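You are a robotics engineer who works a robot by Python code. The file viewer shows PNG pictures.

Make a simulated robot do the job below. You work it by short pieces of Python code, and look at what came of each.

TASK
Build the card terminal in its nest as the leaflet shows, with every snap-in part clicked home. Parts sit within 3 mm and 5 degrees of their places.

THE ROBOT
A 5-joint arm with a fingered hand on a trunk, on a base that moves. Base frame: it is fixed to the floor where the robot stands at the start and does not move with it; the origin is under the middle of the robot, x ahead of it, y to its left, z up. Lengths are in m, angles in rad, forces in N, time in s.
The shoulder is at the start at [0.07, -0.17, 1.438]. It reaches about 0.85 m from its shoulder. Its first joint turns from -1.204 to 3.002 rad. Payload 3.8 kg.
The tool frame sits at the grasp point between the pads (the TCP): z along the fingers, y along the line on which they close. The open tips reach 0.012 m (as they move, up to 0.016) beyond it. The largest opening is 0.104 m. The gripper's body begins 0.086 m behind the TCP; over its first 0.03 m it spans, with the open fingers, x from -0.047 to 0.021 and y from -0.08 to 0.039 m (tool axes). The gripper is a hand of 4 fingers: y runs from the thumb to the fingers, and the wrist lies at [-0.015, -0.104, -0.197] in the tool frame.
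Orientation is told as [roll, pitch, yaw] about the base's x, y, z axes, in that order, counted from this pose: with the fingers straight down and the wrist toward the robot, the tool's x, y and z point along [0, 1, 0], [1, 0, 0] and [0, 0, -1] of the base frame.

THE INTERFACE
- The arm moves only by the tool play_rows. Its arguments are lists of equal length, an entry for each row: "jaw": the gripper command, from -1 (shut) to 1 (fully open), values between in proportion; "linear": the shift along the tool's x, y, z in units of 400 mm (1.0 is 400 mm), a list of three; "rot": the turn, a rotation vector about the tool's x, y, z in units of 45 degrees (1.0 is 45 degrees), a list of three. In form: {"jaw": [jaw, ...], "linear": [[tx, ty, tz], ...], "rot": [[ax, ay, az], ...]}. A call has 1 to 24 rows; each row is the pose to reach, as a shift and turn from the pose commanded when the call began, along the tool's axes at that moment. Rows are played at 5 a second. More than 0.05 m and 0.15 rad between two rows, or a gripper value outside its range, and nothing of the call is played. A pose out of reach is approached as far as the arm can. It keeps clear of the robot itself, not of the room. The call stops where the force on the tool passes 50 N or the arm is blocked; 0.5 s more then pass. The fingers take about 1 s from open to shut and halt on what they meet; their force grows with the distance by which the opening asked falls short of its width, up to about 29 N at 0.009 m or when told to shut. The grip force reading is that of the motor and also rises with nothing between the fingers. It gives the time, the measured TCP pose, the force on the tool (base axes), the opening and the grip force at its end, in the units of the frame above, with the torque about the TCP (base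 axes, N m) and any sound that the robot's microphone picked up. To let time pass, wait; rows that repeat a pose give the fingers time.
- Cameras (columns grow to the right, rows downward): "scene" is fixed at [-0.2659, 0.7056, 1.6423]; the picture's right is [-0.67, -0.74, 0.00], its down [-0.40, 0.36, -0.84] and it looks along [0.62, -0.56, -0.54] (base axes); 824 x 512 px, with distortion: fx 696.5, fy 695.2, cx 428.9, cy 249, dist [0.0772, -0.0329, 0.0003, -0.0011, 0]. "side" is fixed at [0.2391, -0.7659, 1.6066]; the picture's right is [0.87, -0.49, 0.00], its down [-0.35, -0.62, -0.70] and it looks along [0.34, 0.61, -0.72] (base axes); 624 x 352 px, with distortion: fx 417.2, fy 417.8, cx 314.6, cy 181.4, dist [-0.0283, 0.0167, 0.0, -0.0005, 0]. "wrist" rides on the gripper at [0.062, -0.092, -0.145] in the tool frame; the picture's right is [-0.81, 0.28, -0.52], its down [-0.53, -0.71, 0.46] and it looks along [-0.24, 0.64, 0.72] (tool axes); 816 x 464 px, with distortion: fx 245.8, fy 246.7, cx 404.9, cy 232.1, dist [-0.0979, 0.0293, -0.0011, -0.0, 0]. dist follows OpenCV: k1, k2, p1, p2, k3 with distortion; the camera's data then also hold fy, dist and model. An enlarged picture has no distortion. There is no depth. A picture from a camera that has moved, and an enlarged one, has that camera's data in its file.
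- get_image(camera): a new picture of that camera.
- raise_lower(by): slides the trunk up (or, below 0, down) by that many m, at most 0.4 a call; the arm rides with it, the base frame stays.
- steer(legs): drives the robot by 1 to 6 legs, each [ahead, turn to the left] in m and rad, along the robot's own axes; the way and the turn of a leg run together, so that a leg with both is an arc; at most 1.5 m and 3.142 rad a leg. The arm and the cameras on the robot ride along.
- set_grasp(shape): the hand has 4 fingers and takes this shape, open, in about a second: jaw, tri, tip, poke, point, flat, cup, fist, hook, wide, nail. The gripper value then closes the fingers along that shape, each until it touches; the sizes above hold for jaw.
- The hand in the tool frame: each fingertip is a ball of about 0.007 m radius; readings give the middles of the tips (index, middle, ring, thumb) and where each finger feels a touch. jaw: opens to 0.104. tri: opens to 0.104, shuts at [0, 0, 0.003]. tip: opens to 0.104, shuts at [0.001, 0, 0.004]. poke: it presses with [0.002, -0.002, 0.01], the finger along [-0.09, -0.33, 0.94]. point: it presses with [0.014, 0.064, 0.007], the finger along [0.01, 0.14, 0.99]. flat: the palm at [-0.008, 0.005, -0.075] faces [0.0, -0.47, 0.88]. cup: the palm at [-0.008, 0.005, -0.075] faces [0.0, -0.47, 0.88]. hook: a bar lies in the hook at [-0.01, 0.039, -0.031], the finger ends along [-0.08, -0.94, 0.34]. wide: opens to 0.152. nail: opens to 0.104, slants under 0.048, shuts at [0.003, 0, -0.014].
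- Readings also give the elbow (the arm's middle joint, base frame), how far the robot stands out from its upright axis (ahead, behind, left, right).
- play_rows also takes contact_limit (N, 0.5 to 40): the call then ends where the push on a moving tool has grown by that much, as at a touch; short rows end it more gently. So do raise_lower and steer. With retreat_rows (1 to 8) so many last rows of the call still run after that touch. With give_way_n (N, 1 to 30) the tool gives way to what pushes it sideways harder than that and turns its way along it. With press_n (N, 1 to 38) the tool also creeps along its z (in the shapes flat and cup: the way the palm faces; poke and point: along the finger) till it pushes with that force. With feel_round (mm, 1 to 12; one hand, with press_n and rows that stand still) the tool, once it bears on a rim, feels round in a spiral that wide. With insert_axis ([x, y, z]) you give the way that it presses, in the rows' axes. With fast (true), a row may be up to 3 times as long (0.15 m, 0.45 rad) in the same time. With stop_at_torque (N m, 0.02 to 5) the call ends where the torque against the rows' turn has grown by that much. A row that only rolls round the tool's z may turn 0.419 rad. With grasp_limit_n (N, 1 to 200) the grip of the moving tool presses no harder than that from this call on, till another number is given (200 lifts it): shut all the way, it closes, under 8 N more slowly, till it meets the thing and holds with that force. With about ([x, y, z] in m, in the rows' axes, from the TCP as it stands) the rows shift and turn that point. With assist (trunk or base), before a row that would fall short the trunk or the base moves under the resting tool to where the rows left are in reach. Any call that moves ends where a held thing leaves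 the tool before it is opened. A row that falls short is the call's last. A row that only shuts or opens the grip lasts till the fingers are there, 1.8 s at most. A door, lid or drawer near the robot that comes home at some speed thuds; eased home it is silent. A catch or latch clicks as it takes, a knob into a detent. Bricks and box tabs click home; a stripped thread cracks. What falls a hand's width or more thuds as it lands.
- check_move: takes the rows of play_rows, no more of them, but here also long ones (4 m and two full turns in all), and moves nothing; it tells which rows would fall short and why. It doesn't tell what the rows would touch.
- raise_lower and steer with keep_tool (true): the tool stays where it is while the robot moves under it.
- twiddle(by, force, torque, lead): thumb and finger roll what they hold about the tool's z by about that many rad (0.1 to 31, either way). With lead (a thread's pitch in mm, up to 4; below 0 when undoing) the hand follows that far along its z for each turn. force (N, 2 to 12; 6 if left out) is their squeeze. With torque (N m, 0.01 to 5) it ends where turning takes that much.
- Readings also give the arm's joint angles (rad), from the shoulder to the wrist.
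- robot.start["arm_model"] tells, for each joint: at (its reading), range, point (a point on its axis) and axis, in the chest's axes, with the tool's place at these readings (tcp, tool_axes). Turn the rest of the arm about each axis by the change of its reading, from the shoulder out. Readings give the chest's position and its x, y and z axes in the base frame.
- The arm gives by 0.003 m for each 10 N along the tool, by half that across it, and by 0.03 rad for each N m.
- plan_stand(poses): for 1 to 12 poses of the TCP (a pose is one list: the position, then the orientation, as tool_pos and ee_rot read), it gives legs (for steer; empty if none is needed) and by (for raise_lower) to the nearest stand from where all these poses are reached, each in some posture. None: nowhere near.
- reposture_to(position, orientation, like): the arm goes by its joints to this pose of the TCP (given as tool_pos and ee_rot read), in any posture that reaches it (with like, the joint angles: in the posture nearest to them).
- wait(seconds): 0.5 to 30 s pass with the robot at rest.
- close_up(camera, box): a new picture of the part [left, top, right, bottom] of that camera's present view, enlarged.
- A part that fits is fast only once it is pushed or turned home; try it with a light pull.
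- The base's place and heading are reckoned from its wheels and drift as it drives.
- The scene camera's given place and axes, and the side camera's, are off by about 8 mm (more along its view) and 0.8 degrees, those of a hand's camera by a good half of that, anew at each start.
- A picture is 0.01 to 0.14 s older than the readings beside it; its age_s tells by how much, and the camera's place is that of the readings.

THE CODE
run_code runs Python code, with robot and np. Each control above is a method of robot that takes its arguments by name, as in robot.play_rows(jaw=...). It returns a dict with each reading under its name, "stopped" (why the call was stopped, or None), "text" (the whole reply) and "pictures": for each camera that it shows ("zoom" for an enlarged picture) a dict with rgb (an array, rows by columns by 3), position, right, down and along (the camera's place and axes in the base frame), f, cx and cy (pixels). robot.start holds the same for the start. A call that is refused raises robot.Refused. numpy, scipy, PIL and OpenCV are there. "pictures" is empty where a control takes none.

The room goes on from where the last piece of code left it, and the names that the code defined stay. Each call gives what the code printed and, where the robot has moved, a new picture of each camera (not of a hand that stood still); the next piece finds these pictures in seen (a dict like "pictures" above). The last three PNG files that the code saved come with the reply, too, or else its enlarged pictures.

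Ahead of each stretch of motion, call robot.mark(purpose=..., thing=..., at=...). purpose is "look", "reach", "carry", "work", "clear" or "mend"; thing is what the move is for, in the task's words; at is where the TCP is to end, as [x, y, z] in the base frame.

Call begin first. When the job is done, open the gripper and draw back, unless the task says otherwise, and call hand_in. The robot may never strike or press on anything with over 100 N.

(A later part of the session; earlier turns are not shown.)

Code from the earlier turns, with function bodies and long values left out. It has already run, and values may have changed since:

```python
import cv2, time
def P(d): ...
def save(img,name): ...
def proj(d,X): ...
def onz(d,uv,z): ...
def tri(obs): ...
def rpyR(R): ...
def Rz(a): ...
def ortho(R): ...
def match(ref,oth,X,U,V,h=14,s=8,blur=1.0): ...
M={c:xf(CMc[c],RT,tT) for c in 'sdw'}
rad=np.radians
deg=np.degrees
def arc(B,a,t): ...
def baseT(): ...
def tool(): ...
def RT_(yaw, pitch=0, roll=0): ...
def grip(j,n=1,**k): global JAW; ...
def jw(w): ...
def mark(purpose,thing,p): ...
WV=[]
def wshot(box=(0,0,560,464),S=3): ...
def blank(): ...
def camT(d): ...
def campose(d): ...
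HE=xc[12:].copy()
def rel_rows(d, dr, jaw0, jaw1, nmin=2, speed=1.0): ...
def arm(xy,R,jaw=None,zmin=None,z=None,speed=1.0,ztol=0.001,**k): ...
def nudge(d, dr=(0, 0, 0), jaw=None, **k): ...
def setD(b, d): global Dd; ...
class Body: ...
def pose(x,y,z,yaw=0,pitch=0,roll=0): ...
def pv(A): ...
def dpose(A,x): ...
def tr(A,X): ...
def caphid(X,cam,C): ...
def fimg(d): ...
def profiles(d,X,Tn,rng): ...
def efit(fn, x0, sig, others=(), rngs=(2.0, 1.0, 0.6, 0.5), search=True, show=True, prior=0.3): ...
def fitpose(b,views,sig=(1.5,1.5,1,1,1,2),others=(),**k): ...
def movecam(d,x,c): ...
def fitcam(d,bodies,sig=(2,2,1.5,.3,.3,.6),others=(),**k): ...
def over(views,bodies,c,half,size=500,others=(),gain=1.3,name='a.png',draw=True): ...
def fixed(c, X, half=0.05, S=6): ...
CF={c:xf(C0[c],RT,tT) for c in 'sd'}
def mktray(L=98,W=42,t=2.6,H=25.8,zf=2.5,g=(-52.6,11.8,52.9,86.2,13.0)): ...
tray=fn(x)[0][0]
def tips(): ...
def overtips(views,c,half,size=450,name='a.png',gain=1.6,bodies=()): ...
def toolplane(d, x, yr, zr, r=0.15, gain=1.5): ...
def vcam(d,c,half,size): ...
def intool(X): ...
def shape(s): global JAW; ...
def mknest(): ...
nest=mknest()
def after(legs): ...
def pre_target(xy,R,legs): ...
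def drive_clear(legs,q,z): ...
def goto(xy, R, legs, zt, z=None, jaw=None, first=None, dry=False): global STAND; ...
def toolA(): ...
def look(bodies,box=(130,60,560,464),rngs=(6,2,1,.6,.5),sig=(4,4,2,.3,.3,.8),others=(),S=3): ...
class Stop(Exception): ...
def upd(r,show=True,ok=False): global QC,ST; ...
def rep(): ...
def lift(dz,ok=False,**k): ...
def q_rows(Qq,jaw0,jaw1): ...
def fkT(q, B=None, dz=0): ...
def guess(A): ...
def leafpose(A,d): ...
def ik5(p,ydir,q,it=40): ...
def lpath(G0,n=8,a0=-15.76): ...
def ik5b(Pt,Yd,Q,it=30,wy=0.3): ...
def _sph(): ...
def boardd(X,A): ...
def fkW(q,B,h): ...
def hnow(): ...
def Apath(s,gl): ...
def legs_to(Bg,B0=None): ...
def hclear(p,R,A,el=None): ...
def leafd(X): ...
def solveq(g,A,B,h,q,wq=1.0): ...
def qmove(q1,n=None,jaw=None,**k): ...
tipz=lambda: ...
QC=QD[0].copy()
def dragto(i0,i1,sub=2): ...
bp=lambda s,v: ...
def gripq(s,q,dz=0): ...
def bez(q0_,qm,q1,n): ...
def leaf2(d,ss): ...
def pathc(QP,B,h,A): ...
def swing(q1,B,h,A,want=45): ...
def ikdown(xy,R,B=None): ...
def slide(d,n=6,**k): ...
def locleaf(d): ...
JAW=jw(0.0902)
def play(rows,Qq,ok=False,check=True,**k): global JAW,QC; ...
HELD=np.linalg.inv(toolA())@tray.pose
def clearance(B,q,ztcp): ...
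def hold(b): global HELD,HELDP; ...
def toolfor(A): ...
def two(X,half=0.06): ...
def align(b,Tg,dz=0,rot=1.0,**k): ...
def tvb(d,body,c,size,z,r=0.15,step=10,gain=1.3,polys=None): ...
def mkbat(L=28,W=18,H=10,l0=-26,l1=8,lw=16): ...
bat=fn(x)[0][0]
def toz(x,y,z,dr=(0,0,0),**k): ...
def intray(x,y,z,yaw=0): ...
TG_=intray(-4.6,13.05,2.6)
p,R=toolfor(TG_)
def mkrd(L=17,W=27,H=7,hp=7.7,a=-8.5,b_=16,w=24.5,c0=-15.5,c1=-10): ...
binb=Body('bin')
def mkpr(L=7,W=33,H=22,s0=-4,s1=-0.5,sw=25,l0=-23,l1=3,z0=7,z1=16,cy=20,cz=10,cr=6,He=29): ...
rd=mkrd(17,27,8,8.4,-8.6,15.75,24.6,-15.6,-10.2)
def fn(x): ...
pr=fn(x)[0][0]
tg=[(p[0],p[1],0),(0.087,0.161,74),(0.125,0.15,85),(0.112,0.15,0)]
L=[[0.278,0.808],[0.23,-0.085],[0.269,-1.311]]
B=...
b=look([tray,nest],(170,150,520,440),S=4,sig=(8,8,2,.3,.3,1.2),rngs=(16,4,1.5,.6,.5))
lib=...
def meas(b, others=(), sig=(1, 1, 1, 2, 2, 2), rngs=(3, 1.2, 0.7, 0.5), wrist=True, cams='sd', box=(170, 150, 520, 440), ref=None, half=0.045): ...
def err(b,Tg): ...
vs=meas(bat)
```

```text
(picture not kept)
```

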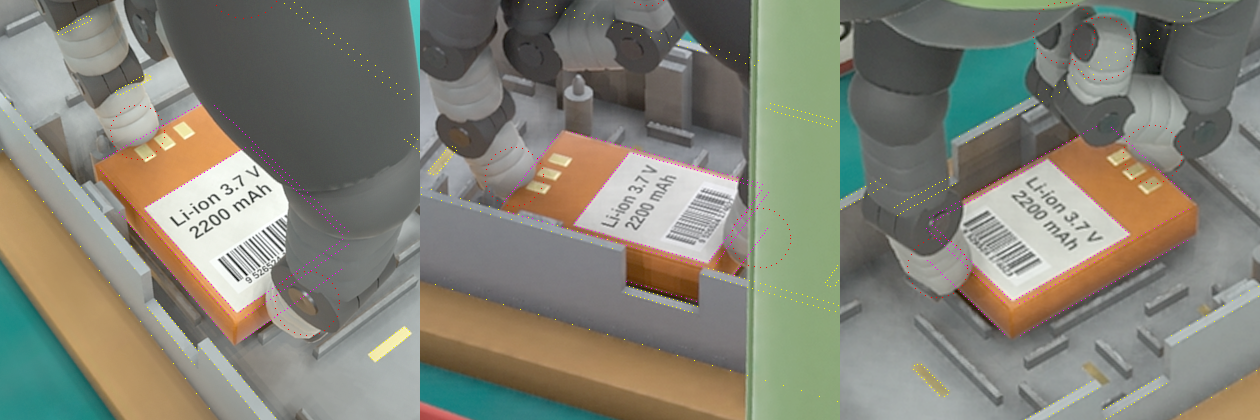

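```python
blank()
nudge([0.5,0.2,-5.3],contact_limit=6,ok=True) if False else None
def down(d,dr=(0,0,0),lim=6):
    d=np.array(d,float)/1e3;rows,dz,Qq=rel_rows(d,rad(np.array(dr,float)),JAW,JAW)
    if np.linalg.norm(d[:2])>0.00025 or np.abs(dr).max()>0.3: play(rows,Qq);d[2]-=dz[-1]
    return lift(d[2],ok=True,contact_limit=lim)
down([0.5,0.2,-5.4]);print(ST.get('touch'),ST['text'][-200:])
bat.pose=dpose(TG_,np.array([0,0,0.7,0,0,0]));vs=meas(bat);print(err(bat,TG_));blank()
```

```text
>> ['heard: snap']
t=154.6 tcp [-5.1 17.1 27.7] rpy [-1.66  1.2  -0.01] F [-0.1, -0.1, 2.7] w 0.0495 gf 4.8 the force on the tool changed by as much as was asked; the commanded pose is now the measured one {'heard': 'snap'}
[[0.0011, 0.0271, 0.005], None, None, [0.0001, -0.0303, 0.0067]] 1], [-0.6234, 0.7819, 0.0], [0.0, 0.0, 1.0]]
heard: snap
stops so far: 1, the hardest at 62 N
stopped: the force on the tool changed by as much as was asked; the commanded pose is now the measured one
fit [((541, 517), 'inl 461', '0.05')] sd [0.04 0.05 0.11 0.09 0.08 0.04]
cam moved [-0.41  0.03  0.96  0.26 -0.15 -0.08]
tcp moved by [-0.41  0.03  0.96] turn [ 0.26 -0.15 -0.08]
fit [((146, 92), 'inl 83', '0.04'), ((101, 86), 'inl 70', '0.11'), ((195, 182), 'inl 125', '0.09')] sd [0.08 0.08 0.07 0.25 0.23 0.16]
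battery [-4.63 13.   13.04 -0.09 -0.08 -0.24]
in shell [-4.41 12.78  3.11  0.04 -0.13 -0.22]
[ 0.19 -0.27  0.51 -0.22 -0.13  0.04]
at 155 s; pictures: scene, wrist, side, z.png
```

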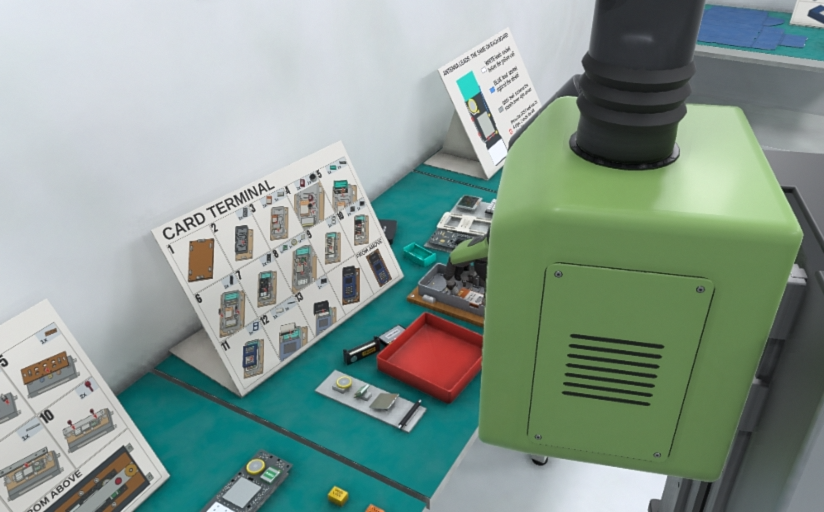

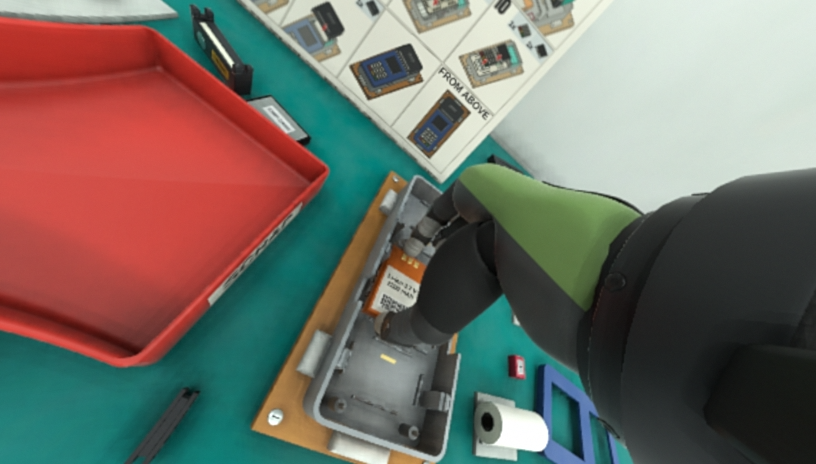

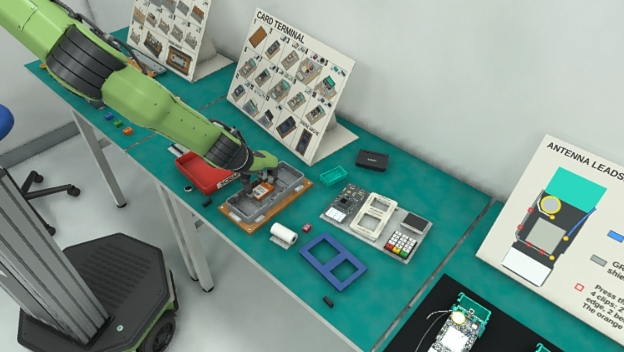

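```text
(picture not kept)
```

```python
blank()
mark('clear','battery',[0,0.016,0.07])
grip(jw(0.062),1);hold(None);lift(0.04)
PLACED=[bat]
gp=tr(rd.pose,np.array([[13.5,0,0.]]))[0];print(gp)
mark('mend','card reader',[gp[0]/1e3,gp[1]/1e3,0.012])
arm(gp[:2]/1e3+[0.001,0],RT_(74,10),jaw=jw(0.062),zmin=0.06,z=0.05)
b=look([rd,pr,nest,tray],(130,150,520,440),S=4,sig=(2,2,1.5,.2,.2,.4),rngs=(5,1.5,.6,.5),others=[binb]);rep()
vs=two(tool()[0]-[0,0,.02],0.06)
fitpose(rd,[b]+vs,sig=(1,1,.05,.05,.05,1),rngs=(2,1,.6),others=[binb,pr]);fitpose(pr,[b]+vs,sig=(1,1,.05,.05,.05,1),rngs=(2,1,.6),others=[binb,rd])
overtips([b]+vs,tool()[0]*1e3-[0,0,20],60,420,bodies=[rd,pr])
```

```text
t=156.0 tcp [-4.7 17.2 28.2] rpy [-1.72  0.97 -0.32] F [0.0, 0.6, -0.1] w 0.0615 gf 0.0  {'mean force': [-0.08, -0.13, 1.08]}
t=157.2 tcp [-4.9 15.7 67.2] rpy [-1.78  0.8  -0.09] F [0.9, 1.3, 0.4] w 0.0615 gf 0.0  
[ 85.4832 161.3463  -0.183 ]
t=162.8 tcp [ 87.5 161.3  52. ] rpy [ 9.57  0.06 74.05] F [0.1, 0.7, -0.6] w 0.0615 gf 0.0  
fit [((619, 504), 'inl 407', '0.09')] sd [0.2  0.17 0.33 0.23 0.25 0.05]
cam moved [ 2.66 -3.26 -0.69 -0.15 -0.    0.22]
tcp moved by [ 2.66 -3.26 -0.69] turn [-0.15 -0.    0.22]
t=162.8 tcp [ 90.1 158.   51.3] rpy [ 9.57  0.06 74.27] F [0.1, 0.7, -0.6] w 0.0615 gf 0.0  
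fit [((346, 319), 'inl 286', '0.06'), ((174, 161), 'inl 107', '0.08'), ((206, 166), 'inl 54', '0.49')] sd [0.03 0.05 0.05 0.08 0.08 0.12]
reader [ 72.49 165.07  -0.21 -15.96  -0.01   0.03]
fit [((242, 208), 'inl 170', '0.07'), ((264, 233), 'inl 99', '0.46'), ((294, 233), 'inl 64', '0.36')] sd [0.05 0.08 0.06 0.08 0.08 0.1 ]
printer [ 97.11 233.14  -0.2  -25.34  -0.01   0.01]
at 163 s; pictures: scene, wrist, side, z.png, a.png
```

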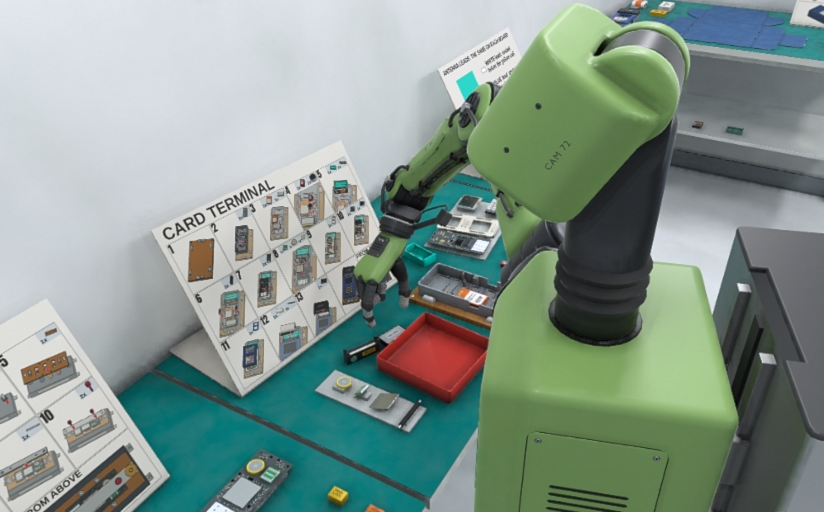

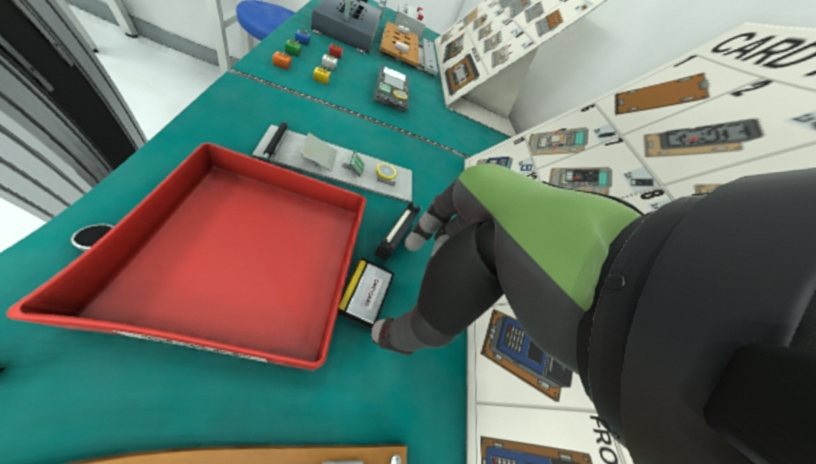

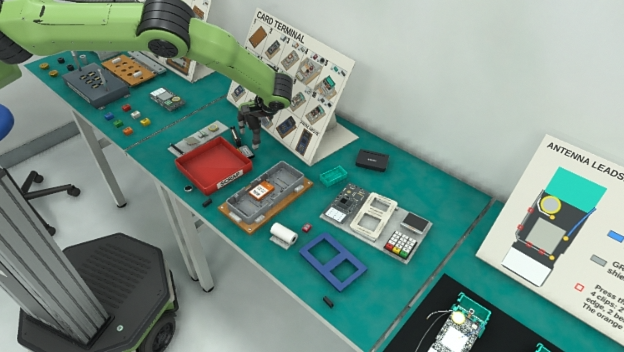

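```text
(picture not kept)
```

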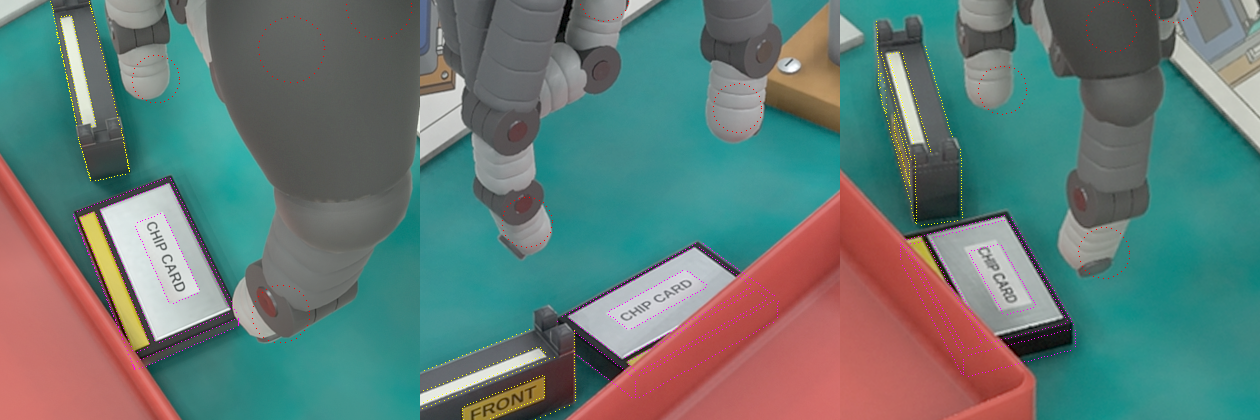

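```python
blank()
d=wshot((100,0,816,464),3);a=camT(d);b2=locleaf(a);pa,Ra=campose(a);pb,Rb=campose(b2);print((pb-pa)*1e3,deg(cv2.Rodrigues(Rb@Ra.T)[0].ravel()))
for body,oth in ((rd,[binb,pr]),(pr,[binb,rd])):
    P0=body.pose.copy()
    for v_ in ([vs[0]],[vs[1]],[b]):
        body.pose=P0.copy();fitpose(body,v_,sig=(2,2,.05,.05,.05,1),rngs=(4,1.5,.6),others=oth)
    body.pose=P0.copy();fitpose(body,vs,sig=(2,2,2,1,1,1),rngs=(4,1.5,.6),others=oth);body.pose=P0
blank()
```

```text
located: n 52 inl 52 med px 0.27 sd [0.08 0.14 0.09 0.41 0.35 0.27]
[-0.325   1.2791 -0.7644] [ 0.1171  0.0063 -0.0931]
fit [((173, 163), 'inl 103', '0.07')] sd [0.09 0.13 0.09 0.09 0.09 0.3 ]
reader [ 72.47 165.05  -0.21 -15.97  -0.01   0.03]
fit [((204, 204), 'inl 130', '0.05')] sd [0.09 0.14 0.09 0.08 0.09 0.25]
reader [ 72.56 167.41  -0.21 -16.03  -0.02   0.01]
fit [((346, 320), 'inl 283', '0.06')] sd [0.04 0.06 0.08 0.08 0.09 0.13]
reader [ 72.51 165.08  -0.21 -15.92  -0.02   0.03]
fit [((173, 151), 'inl 125', '0.09'), ((204, 204), 'inl 159', '0.04')] sd [0.08 0.08 0.09 0.2  0.39 0.23]
reader [ 71.62 165.94   1.02 -16.34  -0.09  -0.7 ]
fit [((261, 252), 'inl 225', '0.03')] sd [0.08 0.12 0.09 0.08 0.08 0.18]
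printer [ 96.59 233.85  -0.2  -25.43  -0.     0.  ]
fit [((294, 273), 'inl 107', '0.38')] sd [0.21 0.38 0.09 0.09 0.09 0.16]
printer [ 95.95 232.58  -0.2  -25.18  -0.01   0.01]
fit [((241, 222), 'inl 177', '0.09')] sd [0.09 0.17 0.09 0.09 0.09 0.11]
printer [ 97.26 233.41  -0.2  -25.29  -0.01   0.01]
fit [((265, 264), 'inl 191', '0.09'), ((296, 286), 'inl 120', '0.28')] sd [0.1  0.12 0.1  0.28 0.33 0.16]
printer [ 97.06 233.49   0.01 -25.59  -1.84  -0.23]
at 163 s; pictures: z.png
```

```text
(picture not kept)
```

```python
blank()
setD(b2,d);toz(85.6,160.2,12.3,ok=True,contact_limit=6) if False else None
p=tool()[0]*1e3;down([85.6-p[0],160.4-p[1],12.3-p[2]],lim=5);print(ST.get('touch'))
grip(-1,1,grasp_limit_n=5);print(ST.get('touch'))
vs=two(tool()[0],0.06)
overtips(vs,tool()[0]*1e3,55,420,bodies=[rd,pr])
```

```text
tcp moved by [-0.22  1.5  -0.62] turn [ 0.12  0.01 -0.09]
t=166.6 tcp [ 86.4 162.4  10.6] rpy [ 9.51  0.17 74.17] F [0.7, -0.7, -0.2] w 0.0615 gf 0.1  
None
t=167.9 tcp [ 86.3 162.4  10.5] rpy [ 9.51  0.17 74.17] F [-0.3, 0.2, 0.6] w 0.0487 gf 4.4  {'mean force': [0.22, 0.1, 0.2]}
[[0.0006, 0.0262, 0.004], None, None, [-0.0001, -0.0278, 0.0056]]
at 168 s; pictures: scene, wrist, side, z.png, a.png
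```

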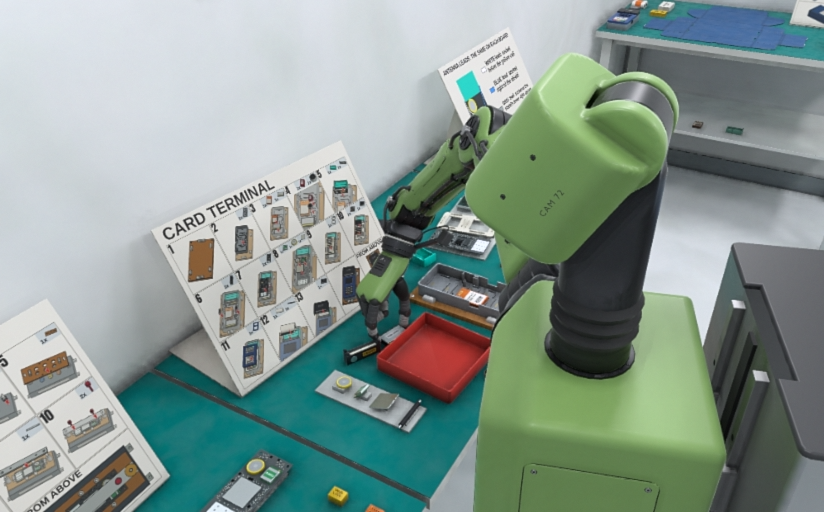

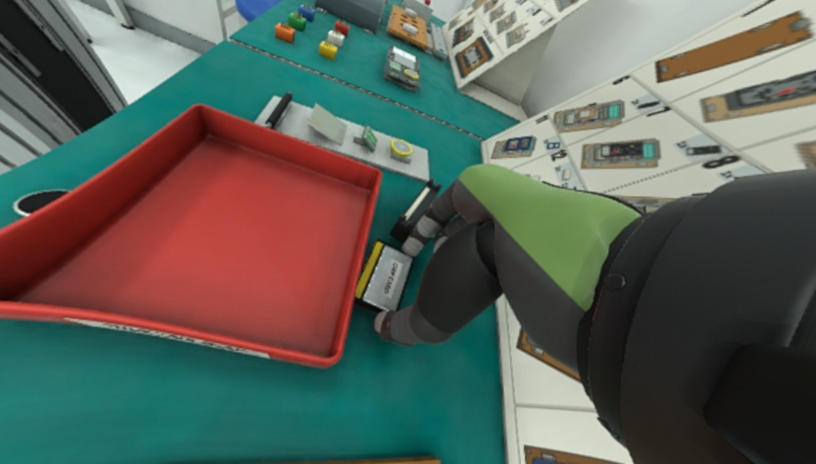

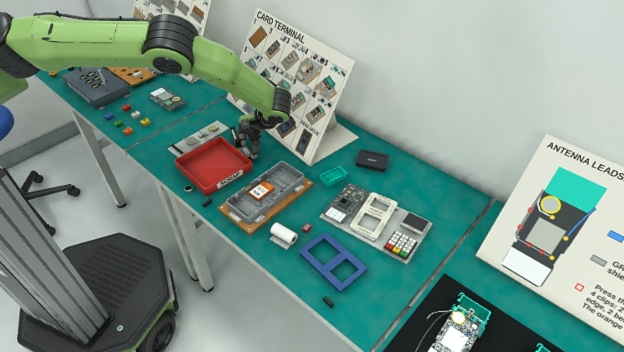

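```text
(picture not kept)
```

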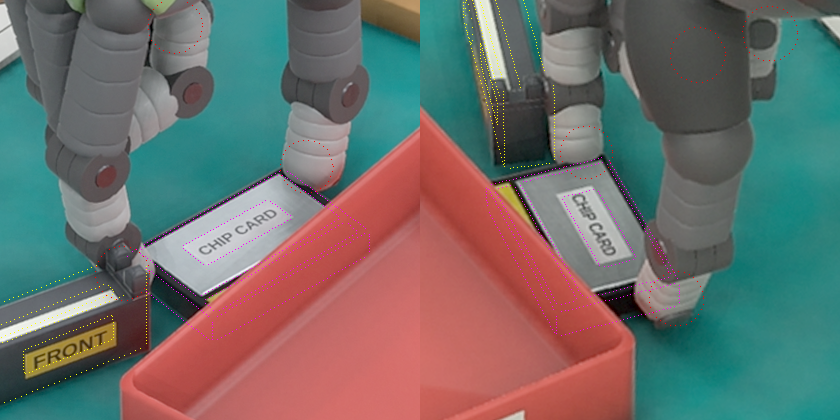

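```python
blank()
def slide(d,n=6,yaw=0,**k):
    B=baseT();hh=hnow();p0,R0_,_=fkW(QC,B,hh);Rb=Rz(-B[2]);Qq=[QC.copy()];q=QC.copy()
    for s in np.linspace(0,1,n+1)[1:]:
        q,e,s_=ik5(Rb@(p0+s*np.array(d)/1e3-[B[0],B[1],hh]),Rb@Rz(rad(yaw*s))@R0_[:,1],q);Qq.append(q);assert e<1e-4
    r=play(q_rows(Qq,JAW,JAW),np.array(Qq),**k);rep();return r
slide([32,-16,0.8],6,yaw=8);print(ST.get('touch'))
grip(jw(0.064),1);lift(0.045)
rd.pose=pose(105,148,-.2,-8);vs=two([0.105,0.15,0.01],0.05)
b=look([nest,tray],(130,150,520,440),S=4,sig=(2,2,1.5,.2,.2,.4),rngs=(5,1.5,.6,.5),others=[binb])
fitpose(rd,vs,sig=(3,3,1,.1,.1,3),rngs=(6,2,1,.6),others=[binb,pr])
over(vs+[b],[rd,pr],(105,170,5),60,420,others=[binb],gain=1.8)
```

```text
dq [-0.0034  0.0006  0.008  -0.0167  0.0017]
t=169.6 tcp [117.6 145.5  11.3] rpy [-4.87  0.46 81.91] F [-1.0, -0.1, 1.1] w 0.0487 gf 5.1  
[[-0.0003, 0.0262, 0.0044], None, None, [-0.0001, -0.0279, 0.0049]]
t=170.9 tcp [117.7 145.5  11.1] rpy [-4.87  0.46 82.02] F [-0.2, 0.2, -0.2] w 0.0654 gf 0.0  {'mean force': [-0.5, 0.01, 0.44]}
t=172.1 tcp [116.7 146.   55.9] rpy [-4.87  0.46 82.02] F [0.8, 0.8, 0.5] w 0.0655 gf 0.0  
fit [((116, 101), 'inl 92', '0.04')] sd [0.36 0.26 0.79 0.23 0.33 0.07]
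cam moved [ 0.26 -0.14 -0.88 -0.1  -0.08 -0.06]
tcp moved by [ 0.26 -0.14 -0.88] turn [-0.1  -0.08 -0.06]
fit [((398, 310), 'inl 240', '0.12'), ((399, 397), 'inl 247', '0.12')] sd [0.06 0.09 0.06 0.15 0.13 0.16]
reader [103.26 148.19   0.95  -7.99   0.06  -0.01]
at 172 s; pictures: scene, wrist, side, z.png, a.png
```

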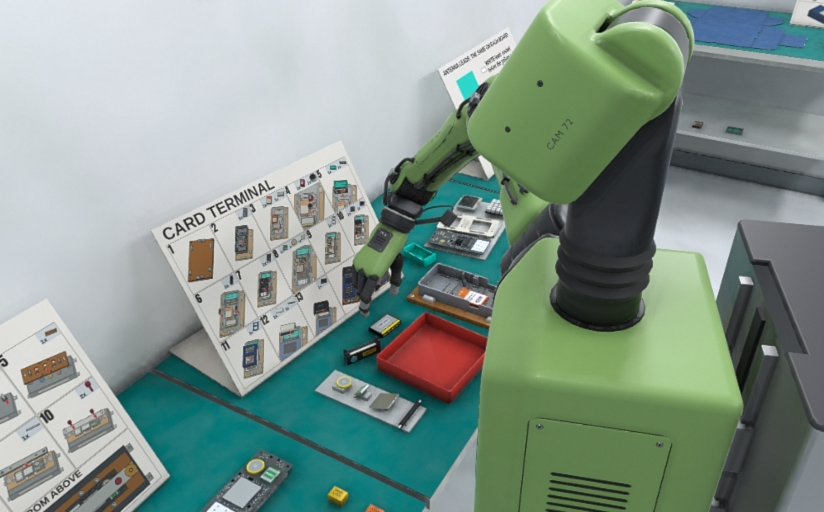

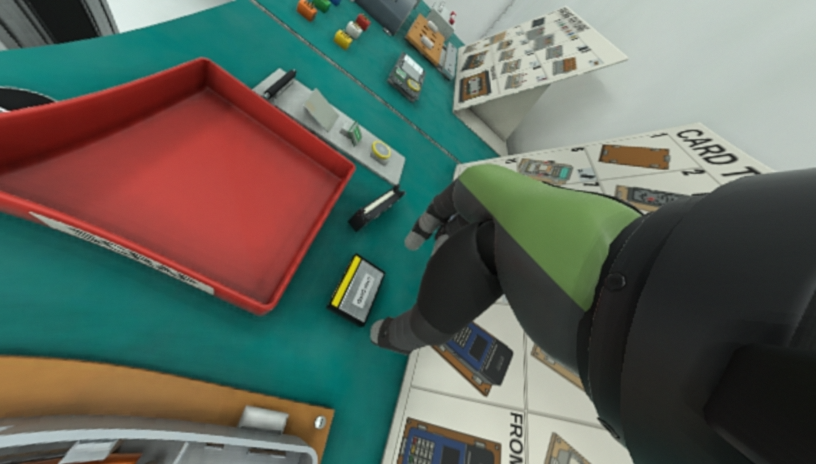

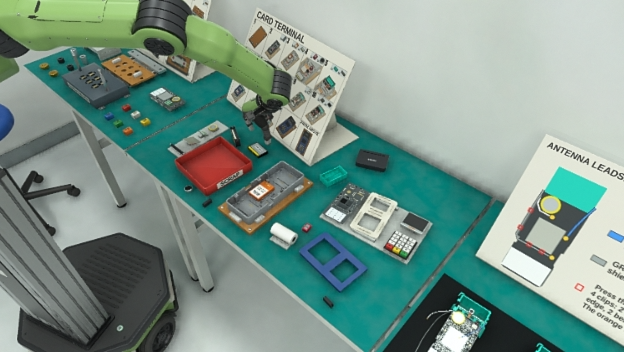

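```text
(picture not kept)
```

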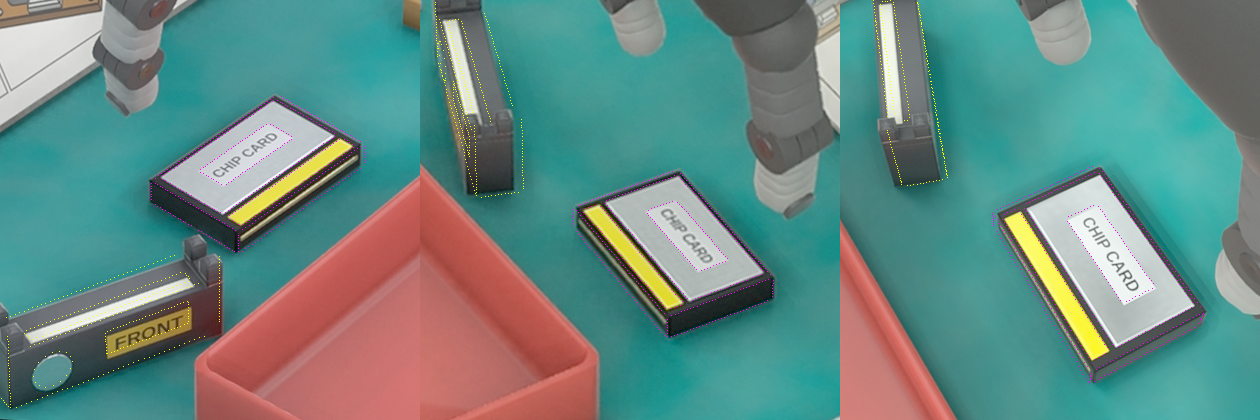

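```python
blank()
U=np.array([0,-1.,0]);V=np.array([-1.,0,0])
def ptri(a,b_,X,r=0.0002,h=30,s=25):
    uv,m=match(a,b_,np.array(X)/1e3,U*r,V*r,h=h,s=s);Y,e=tri([(a,proj(a,np.array(X)/1e3)[0]),(b_,uv)]);return (Y*1e3).round(2),round(e[0]*1e3,2),round(m,2)
print(ptri(M['d'],M['s'],[122.4,143.3,8.3]),ptri(vs[1],vs[0],[108,147.5,8.3]),ptri(vs[1],b,[108,147.5,8.3]))
save(np.vstack([np.hstack([tvb(d,rd,(0,0),(50,70),8.4,0.16,gain=2) for d in vs+[b]]),]),'a.png')
```

```text
(array([121.85, 142.56,   9.15]), 0.06, 0.94) (array([107.48, 146.79,   9.11]), 0.05, 0.94) (array([106.77, 145.72,  10.19]), 0.14, 0.91)
at 172 s; pictures: z.png, a.png
```

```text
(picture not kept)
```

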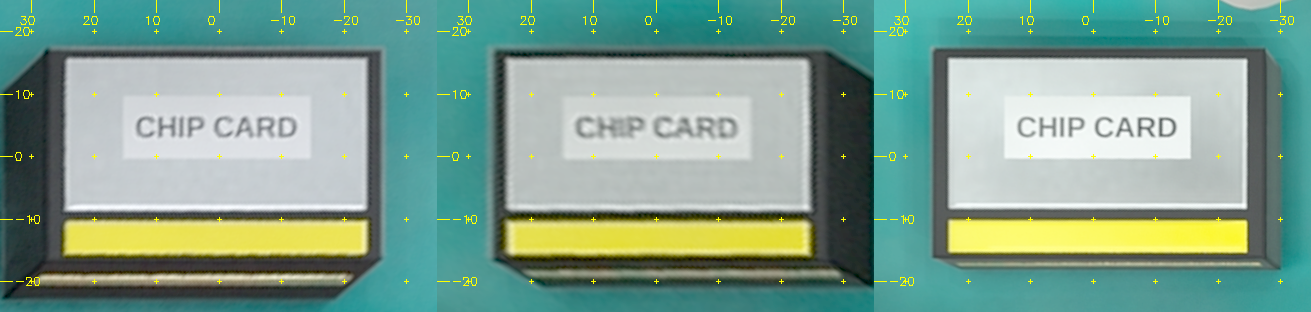

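```python
blank()
P0=pv(rd.pose)
def fn(x):
    b=mkrd(*x[3:]);b.pose=pose(x[0],x[1],-0.2,x[2]);return [b],vs
x=efit(fn,[103.2,147.6,-8,17,27,8.8,9.35,-8.7,15.9,24.3,-15.7,-10],[.4]*3+[.05,.05,.3,.1]+[.3]*5,rngs=(.7,.6,.5),search=False);print(x);rd=fn(x)[0][0]
mark('reach','card reader',[x[0]/1e3,x[1]/1e3,0.01])
shape('nail')
arm(x[:2]/1e3,RT_(x[2]),jaw=jw(0.044),zmin=0.052,z=0.045)
upd(robot.wait(seconds=0.5));print(ST['fingertips'])
b=look([rd,nest,tray],(130,150,520,440),S=4,sig=(2,2,1.5,.2,.2,.4),rngs=(5,1.5,.6,.5),others=[binb]);rep()
vs=two(tool()[0]+[0,0,0.0],0.06)
save(np.hstack([toolplane(vs[0],3,(-60,60),(-50,25),0.15),overtips([b],tool()[0]*1e3,50,500,None,bodies=[rd])]),'a.png')
```

```text
fit [((399, 304), 'inl 296', '0.03'), ((399, 335), 'inl 281', '0.09')] sd [0.06 0.06 0.11 0.06 0.07 0.1  0.06 0.09 0.1  0.08 0.09 0.1 ]
[103.4961 148.2308  -8.0048  17.0321  26.9943   9.2492   9.2029  -8.6382  15.7741  24.2431 -15.7499 -10.3336]
t=173.0 tcp [117.5 145.6  55.9] rpy [-4.87  0.46 81.96] F [0.0, 0.3, 0.2] w 0.104 gf 0.1  
[[-0.0001, 0.0586, 0.0019], [-0.0094, -0.0034, -0.0471], [-0.025, -0.0068, -0.0559], [0.0003, -0.059, 0.0027]]
t=179.1 tcp [104.5 148.8  45.2] rpy [ 0.34  0.17 -8.05] F [0.3, 0.1, 0.0] w 0.0436 gf 0.0  
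t=179.7 tcp [104.5 148.9  45.7] rpy [ 0.29  0.   -8.05] F [0.0, 0.2, 0.1] w 0.0438 gf 0.1  {'mean force': [0.03, -0.51, 0.26]}
[[0.0012, 0.0293, -0.0145], [-0.009, -0.0035, -0.0472], [-0.0252, -0.0065, -0.0557], [0.0011, -0.0299, -0.0155]]
fit [((551, 488), 'inl 450', '0.09')] sd [0.18 0.09 0.29 0.15 0.11 0.07]
cam moved [-4.13  3.19  2.01  0.04 -0.22 -0.13]
tcp moved by [-4.13  3.19  2.01] turn [ 0.04 -0.22 -0.13]
t=179.7 tcp [100.3 152.1  47.7] rpy [ 0.29  0.   -8.19] F [0.0, 0.2, 0.1] w 0.0438 gf 0.1  {'mean force': [0.03, -0.51, 0.26]}
at 180 s; pictures: scene, wrist, side, z.png, a.png
```

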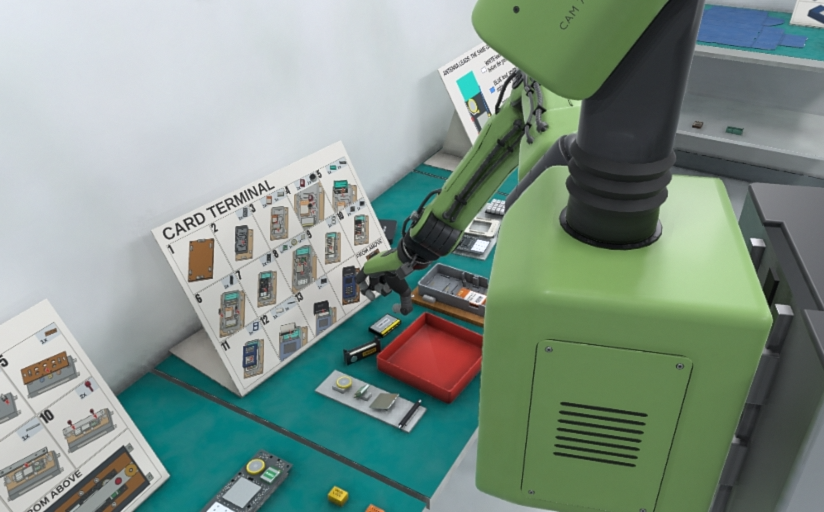

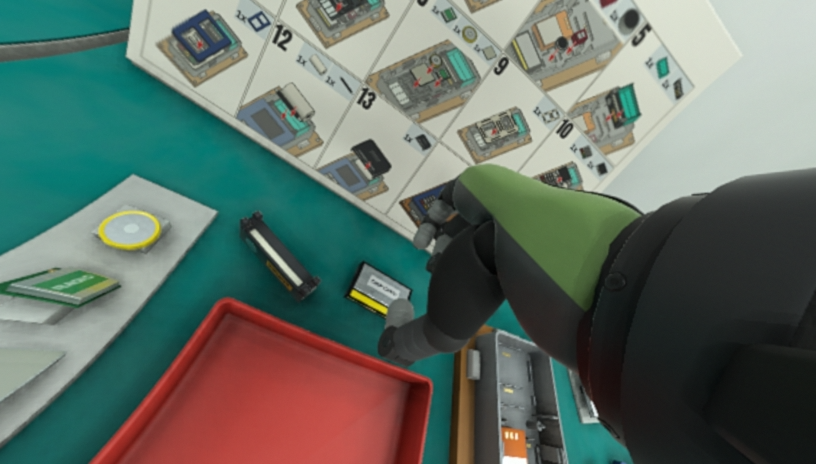

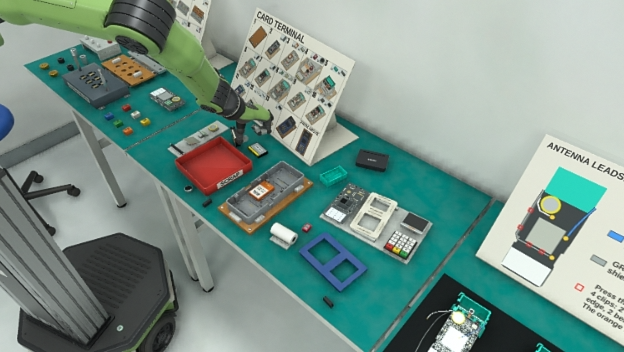

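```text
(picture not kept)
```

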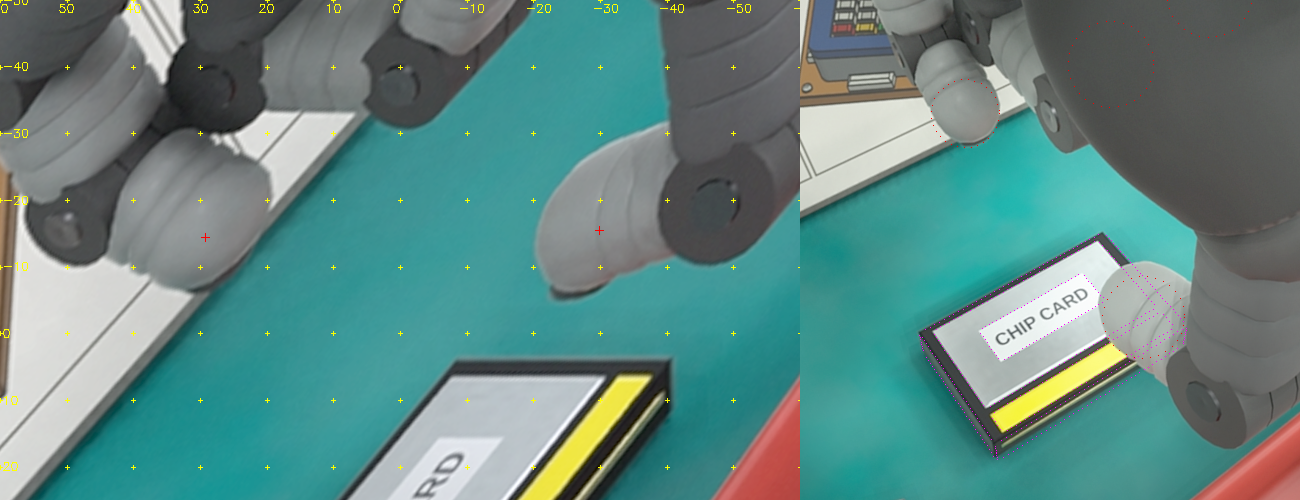

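```python
blank()
p,R=tool();Rcam=ortho(P(camT(WV[-1]))['R']);HE[:3]+=Rcam@R@np.array([-1.0,-2.0,0])/1e3;setD(WV[-1]['loc'],WV[-1]);rep()
print(ikdown((-0.063,0),RT_(0)),ST['trunk travel left (down, up)'],hnow())
print(clearance(baseT(),QC,tool()[0][2]))
lift(0.012);shape('tip')
p=tool()[0]*1e3;r_=pv(rd.pose);grip(jw(0.044),3)
down([r_[0]-p[0],r_[1]-p[1],11.3-p[2]],[0,0,r_[3]-deg(rpyR(tool()[1])[2])],lim=4);print(ST['fingertips'][::3],ST.get('touch'))
grip(-1,1,grasp_limit_n=6);print(ST.get('touch'))
lift(0.008);rd.pose[2,3]+=8
vs=two(tool()[0],0.045);fitpose(rd,vs,sig=(1.5,1.5,2,3,3,3),rngs=(4,1.5,.8,.5),others=[binb]);hold(rd);print(pv(HELD),ST.get('touch'))
overtips(vs,tool()[0]*1e3,45,420,bodies=[rd])
```

```text
tcp moved by [2.12 0.71 0.03] turn [ 0.04 -0.22 -0.  ]
t=179.7 tcp [102.5 152.8  47.7] rpy [ 0.29  0.   -8.19] F [0.0, 0.2, 0.1] w 0.0438 gf 0.1  {'mean force': [0.03, -0.51, 0.26]}
(array([-0.8327,  1.0301,  1.0322,  0.3119,  1.2826]), np.float64(1.7770432377851436e-16), np.float64(0.08696902996193459), np.float64(-0.5644546648226955)) [-0.771, 0.169] 0.498521034626192
0.02101284776856322
t=180.6 tcp [101.9 152.2  57.4] rpy [ 0.46  0.11 -8.13] F [0.2, -0.2, -0.6] w 0.0438 gf 0.1  
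t=181.4 tcp [101.4 152.5  57.4] rpy [ 0.29 -0.06 -8.13] F [0.5, 0.3, -0.1] w 0.0955 gf 0.0  
[[0.0003, 0.0565, 0.0026], [-0.009, -0.0035, -0.0472], [-0.0252, -0.0065, -0.0557], [0.001, -0.0593, 0.0027]]
t=183.7 tcp [101.3 152.4  57.3] rpy [ 0.29 -0.06 -8.13] F [-0.6, 0.2, 0.0] w 0.0434 gf 0.1  {'mean force': [-0.15, 0.05, -0.01]}
t=187.9 tcp [103.9 147.5  12.3] rpy [ 0.29  0.06 -8.13] F [-0.1, 0.1, 0.5] w 0.0441 gf 0.1  
[[-0.0003, 0.0288, 0.0037], [-0.0002, -0.0297, 0.0029]] None
t=189.0 tcp [104.  147.5  12.4] rpy [ 0.4   0.06 -8.13] F [0.0, -0.6, 0.5] w 0.0315 gf 5.7  {'mean force': [-0.21, -0.07, 0.29]}
[[0.0, 0.0169, 0.0039], None, None, [0.0004, -0.0174, 0.004]]
t=189.9 tcp [104.2 149.   20.8] rpy [ 0.23  0.   -8.07] F [0.9, -0.9, 0.0] w 0.0311 gf 6.0  
fit [((261, 230), 'inl 204', '0.04'), ((277, 228), 'inl 185', '0.08')] sd [0.07 0.08 0.07 0.17 0.21 0.17]
reader [103.54 148.37   7.35  -7.33  -0.43  -0.29]
[ -0.79  -0.54  13.49  89.26   0.42 179.48] [[-0.0005, 0.0168, 0.0037], None, None, [0.0002, -0.0174, 0.0061]]
at 190 s; pictures: scene, wrist, side, z.png, a.png
```

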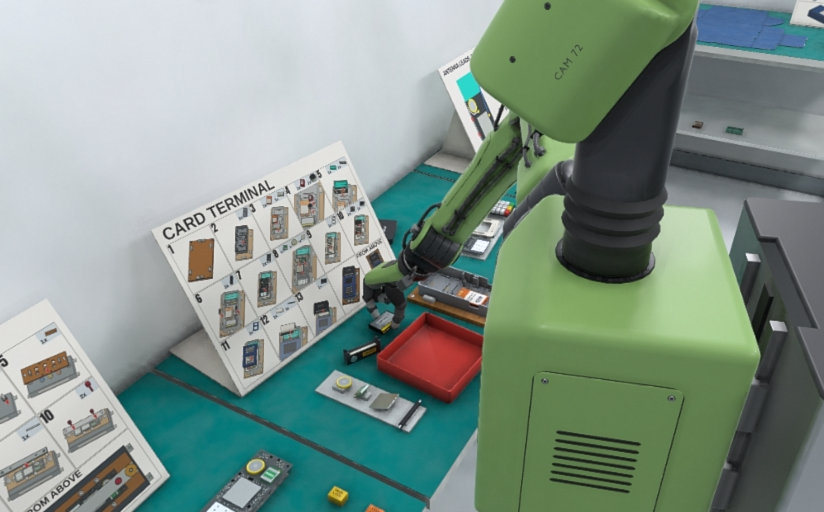

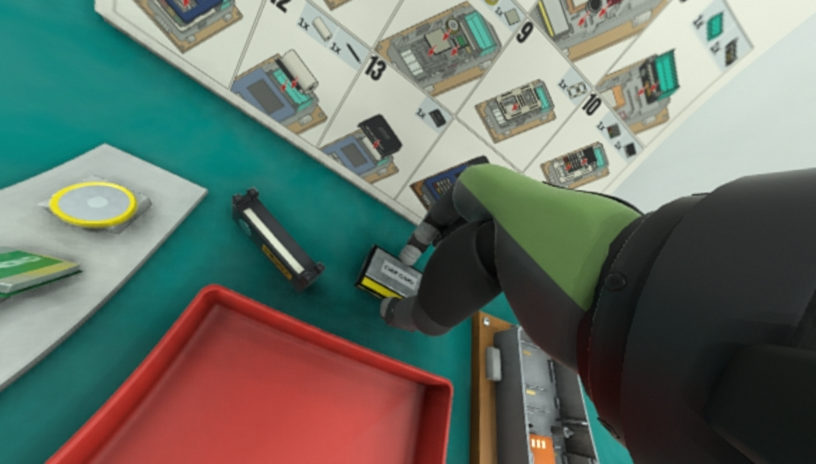

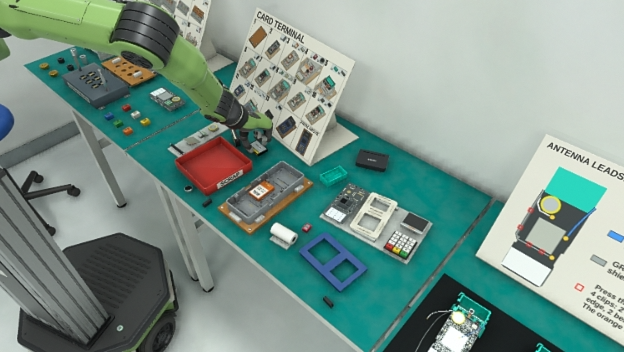

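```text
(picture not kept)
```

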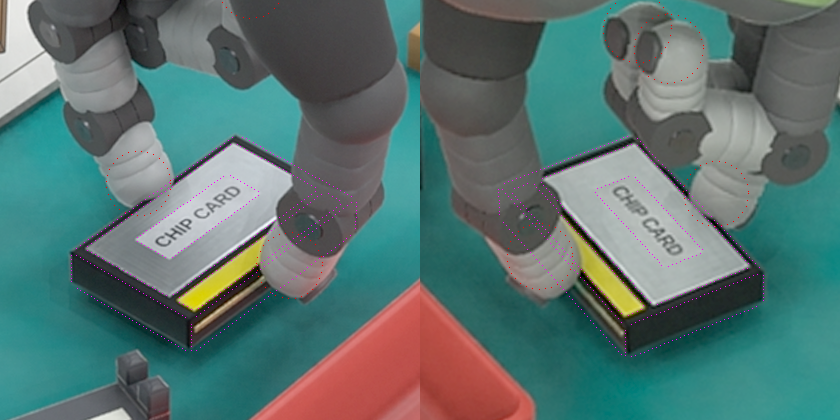

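```python
blank()
lift(-0.0078);grip(jw(0.040),1)
lift(-0.005,ok=True,contact_limit=2.5);print(ST.get('touch'))
grip(-1,1,grasp_limit_n=6);print(ST.get('touch'))
lift(0.008)
vs=two(tool()[0],0.045);fitpose(rd,vs,sig=(1.5,1.5,2,3,3,3),rngs=(4,1.5,.8,.5),others=[binb]);hold(rd);print(pv(HELD),ST.get('touch'))
overtips(vs,tool()[0]*1e3,45,420,bodies=[rd])
```

```text
t=190.6 tcp [103.7 148.4  13.7] rpy [ 0.29  0.11 -8.07] F [-0.2, 0.4, -0.7] w 0.0311 gf 5.9  
t=191.9 tcp [103.5 148.5  14. ] rpy [ 0.29  0.11 -8.07] F [0.0, -0.3, -0.7] w 0.04 gf 0.1  {'mean force': [0.05, 0.13, 0.06]}
t=192.9 tcp [103.2 146.   10.9] rpy [ 0.29  0.06 -8.13] F [-0.3, -0.6, 2.8] w 0.0409 gf 0.0 the force on the tool changed by as much as was asked; the commanded pose is now the measured one 
[[0.0028, 0.0277, 0.0119], None, None, [0.0028, -0.0325, 0.0116]]
t=193.8 tcp [103.4 147.9  12. ] rpy [ 0.29  0.06 -8.13] F [0.6, -0.9, 0.7] w 0.033 gf 6.1  {'mean force': [0.04, -0.05, 1.11]}
[[0.0023, 0.0214, 0.0081], None, None, [0.0005, -0.0169, 0.0032]]
t=194.7 tcp [104.2 148.   19.1] rpy [ 0.4   0.06 -8.07] F [0.4, 0.6, -0.3] w 0.0316 gf 5.8  
fit [((262, 236), 'inl 199', '0.04'), ((287, 221), 'inl 171', '0.08')] sd [0.07 0.08 0.07 0.17 0.21 0.17]
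reader [103.94 147.69   8.06  -7.28   1.02   0.02]
[ -0.47  -0.24  11.08  89.22  -0.97 179.62] [[0.0, 0.0177, 0.0036], None, None, [0.0006, -0.0178, 0.0023]]
at 195 s; pictures: scene, wrist, side, z.png, a.png
```

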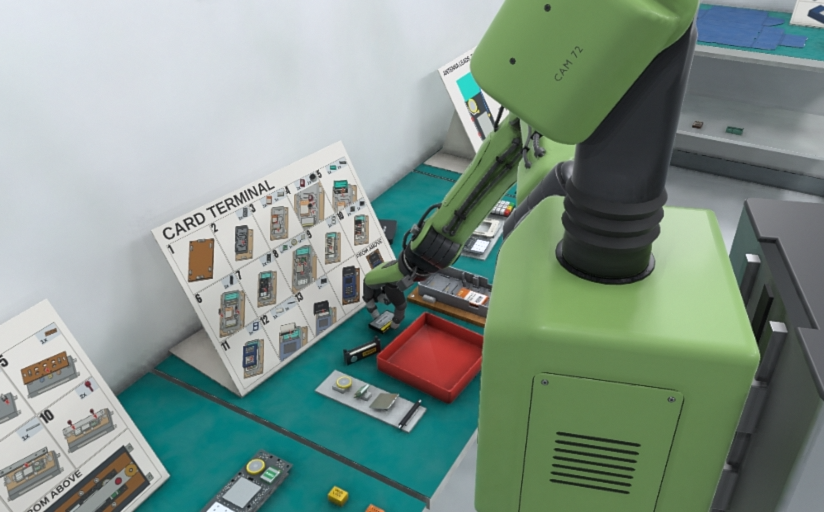

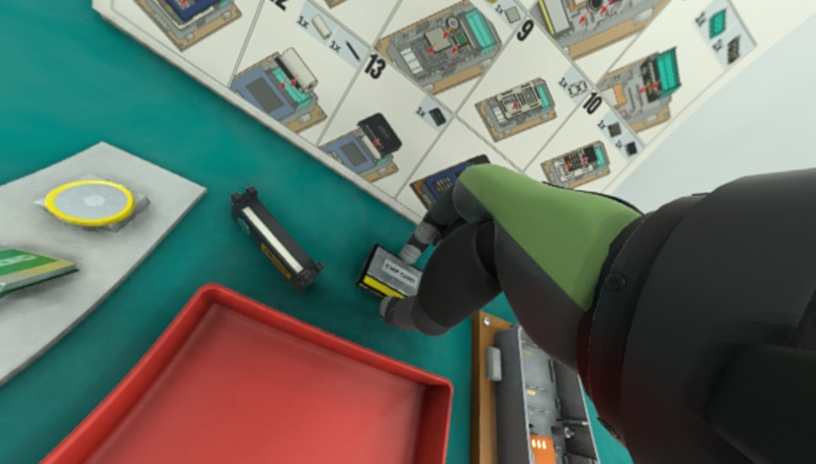

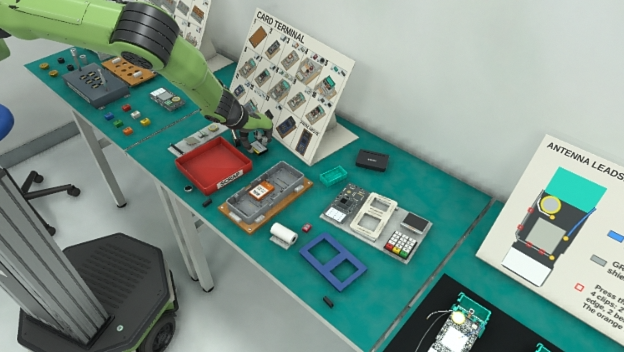

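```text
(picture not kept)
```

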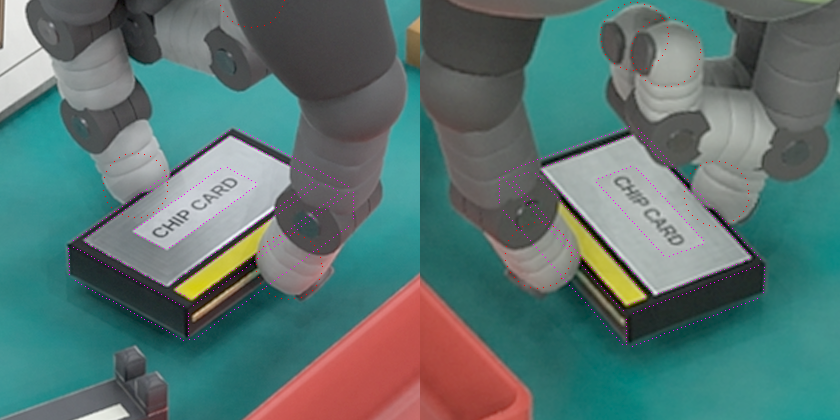

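```python
blank()
vs=two(tool()[0]+[0,0,0.015],0.055)
save(np.hstack([toolplane(vs[0],0,(-60,60),(-45,20),0.14),toolplane(vs[1],0,(-60,60),(-45,20),0.14)]),'a.png')
```

```text
at 195 s; pictures: z.png, a.png
```

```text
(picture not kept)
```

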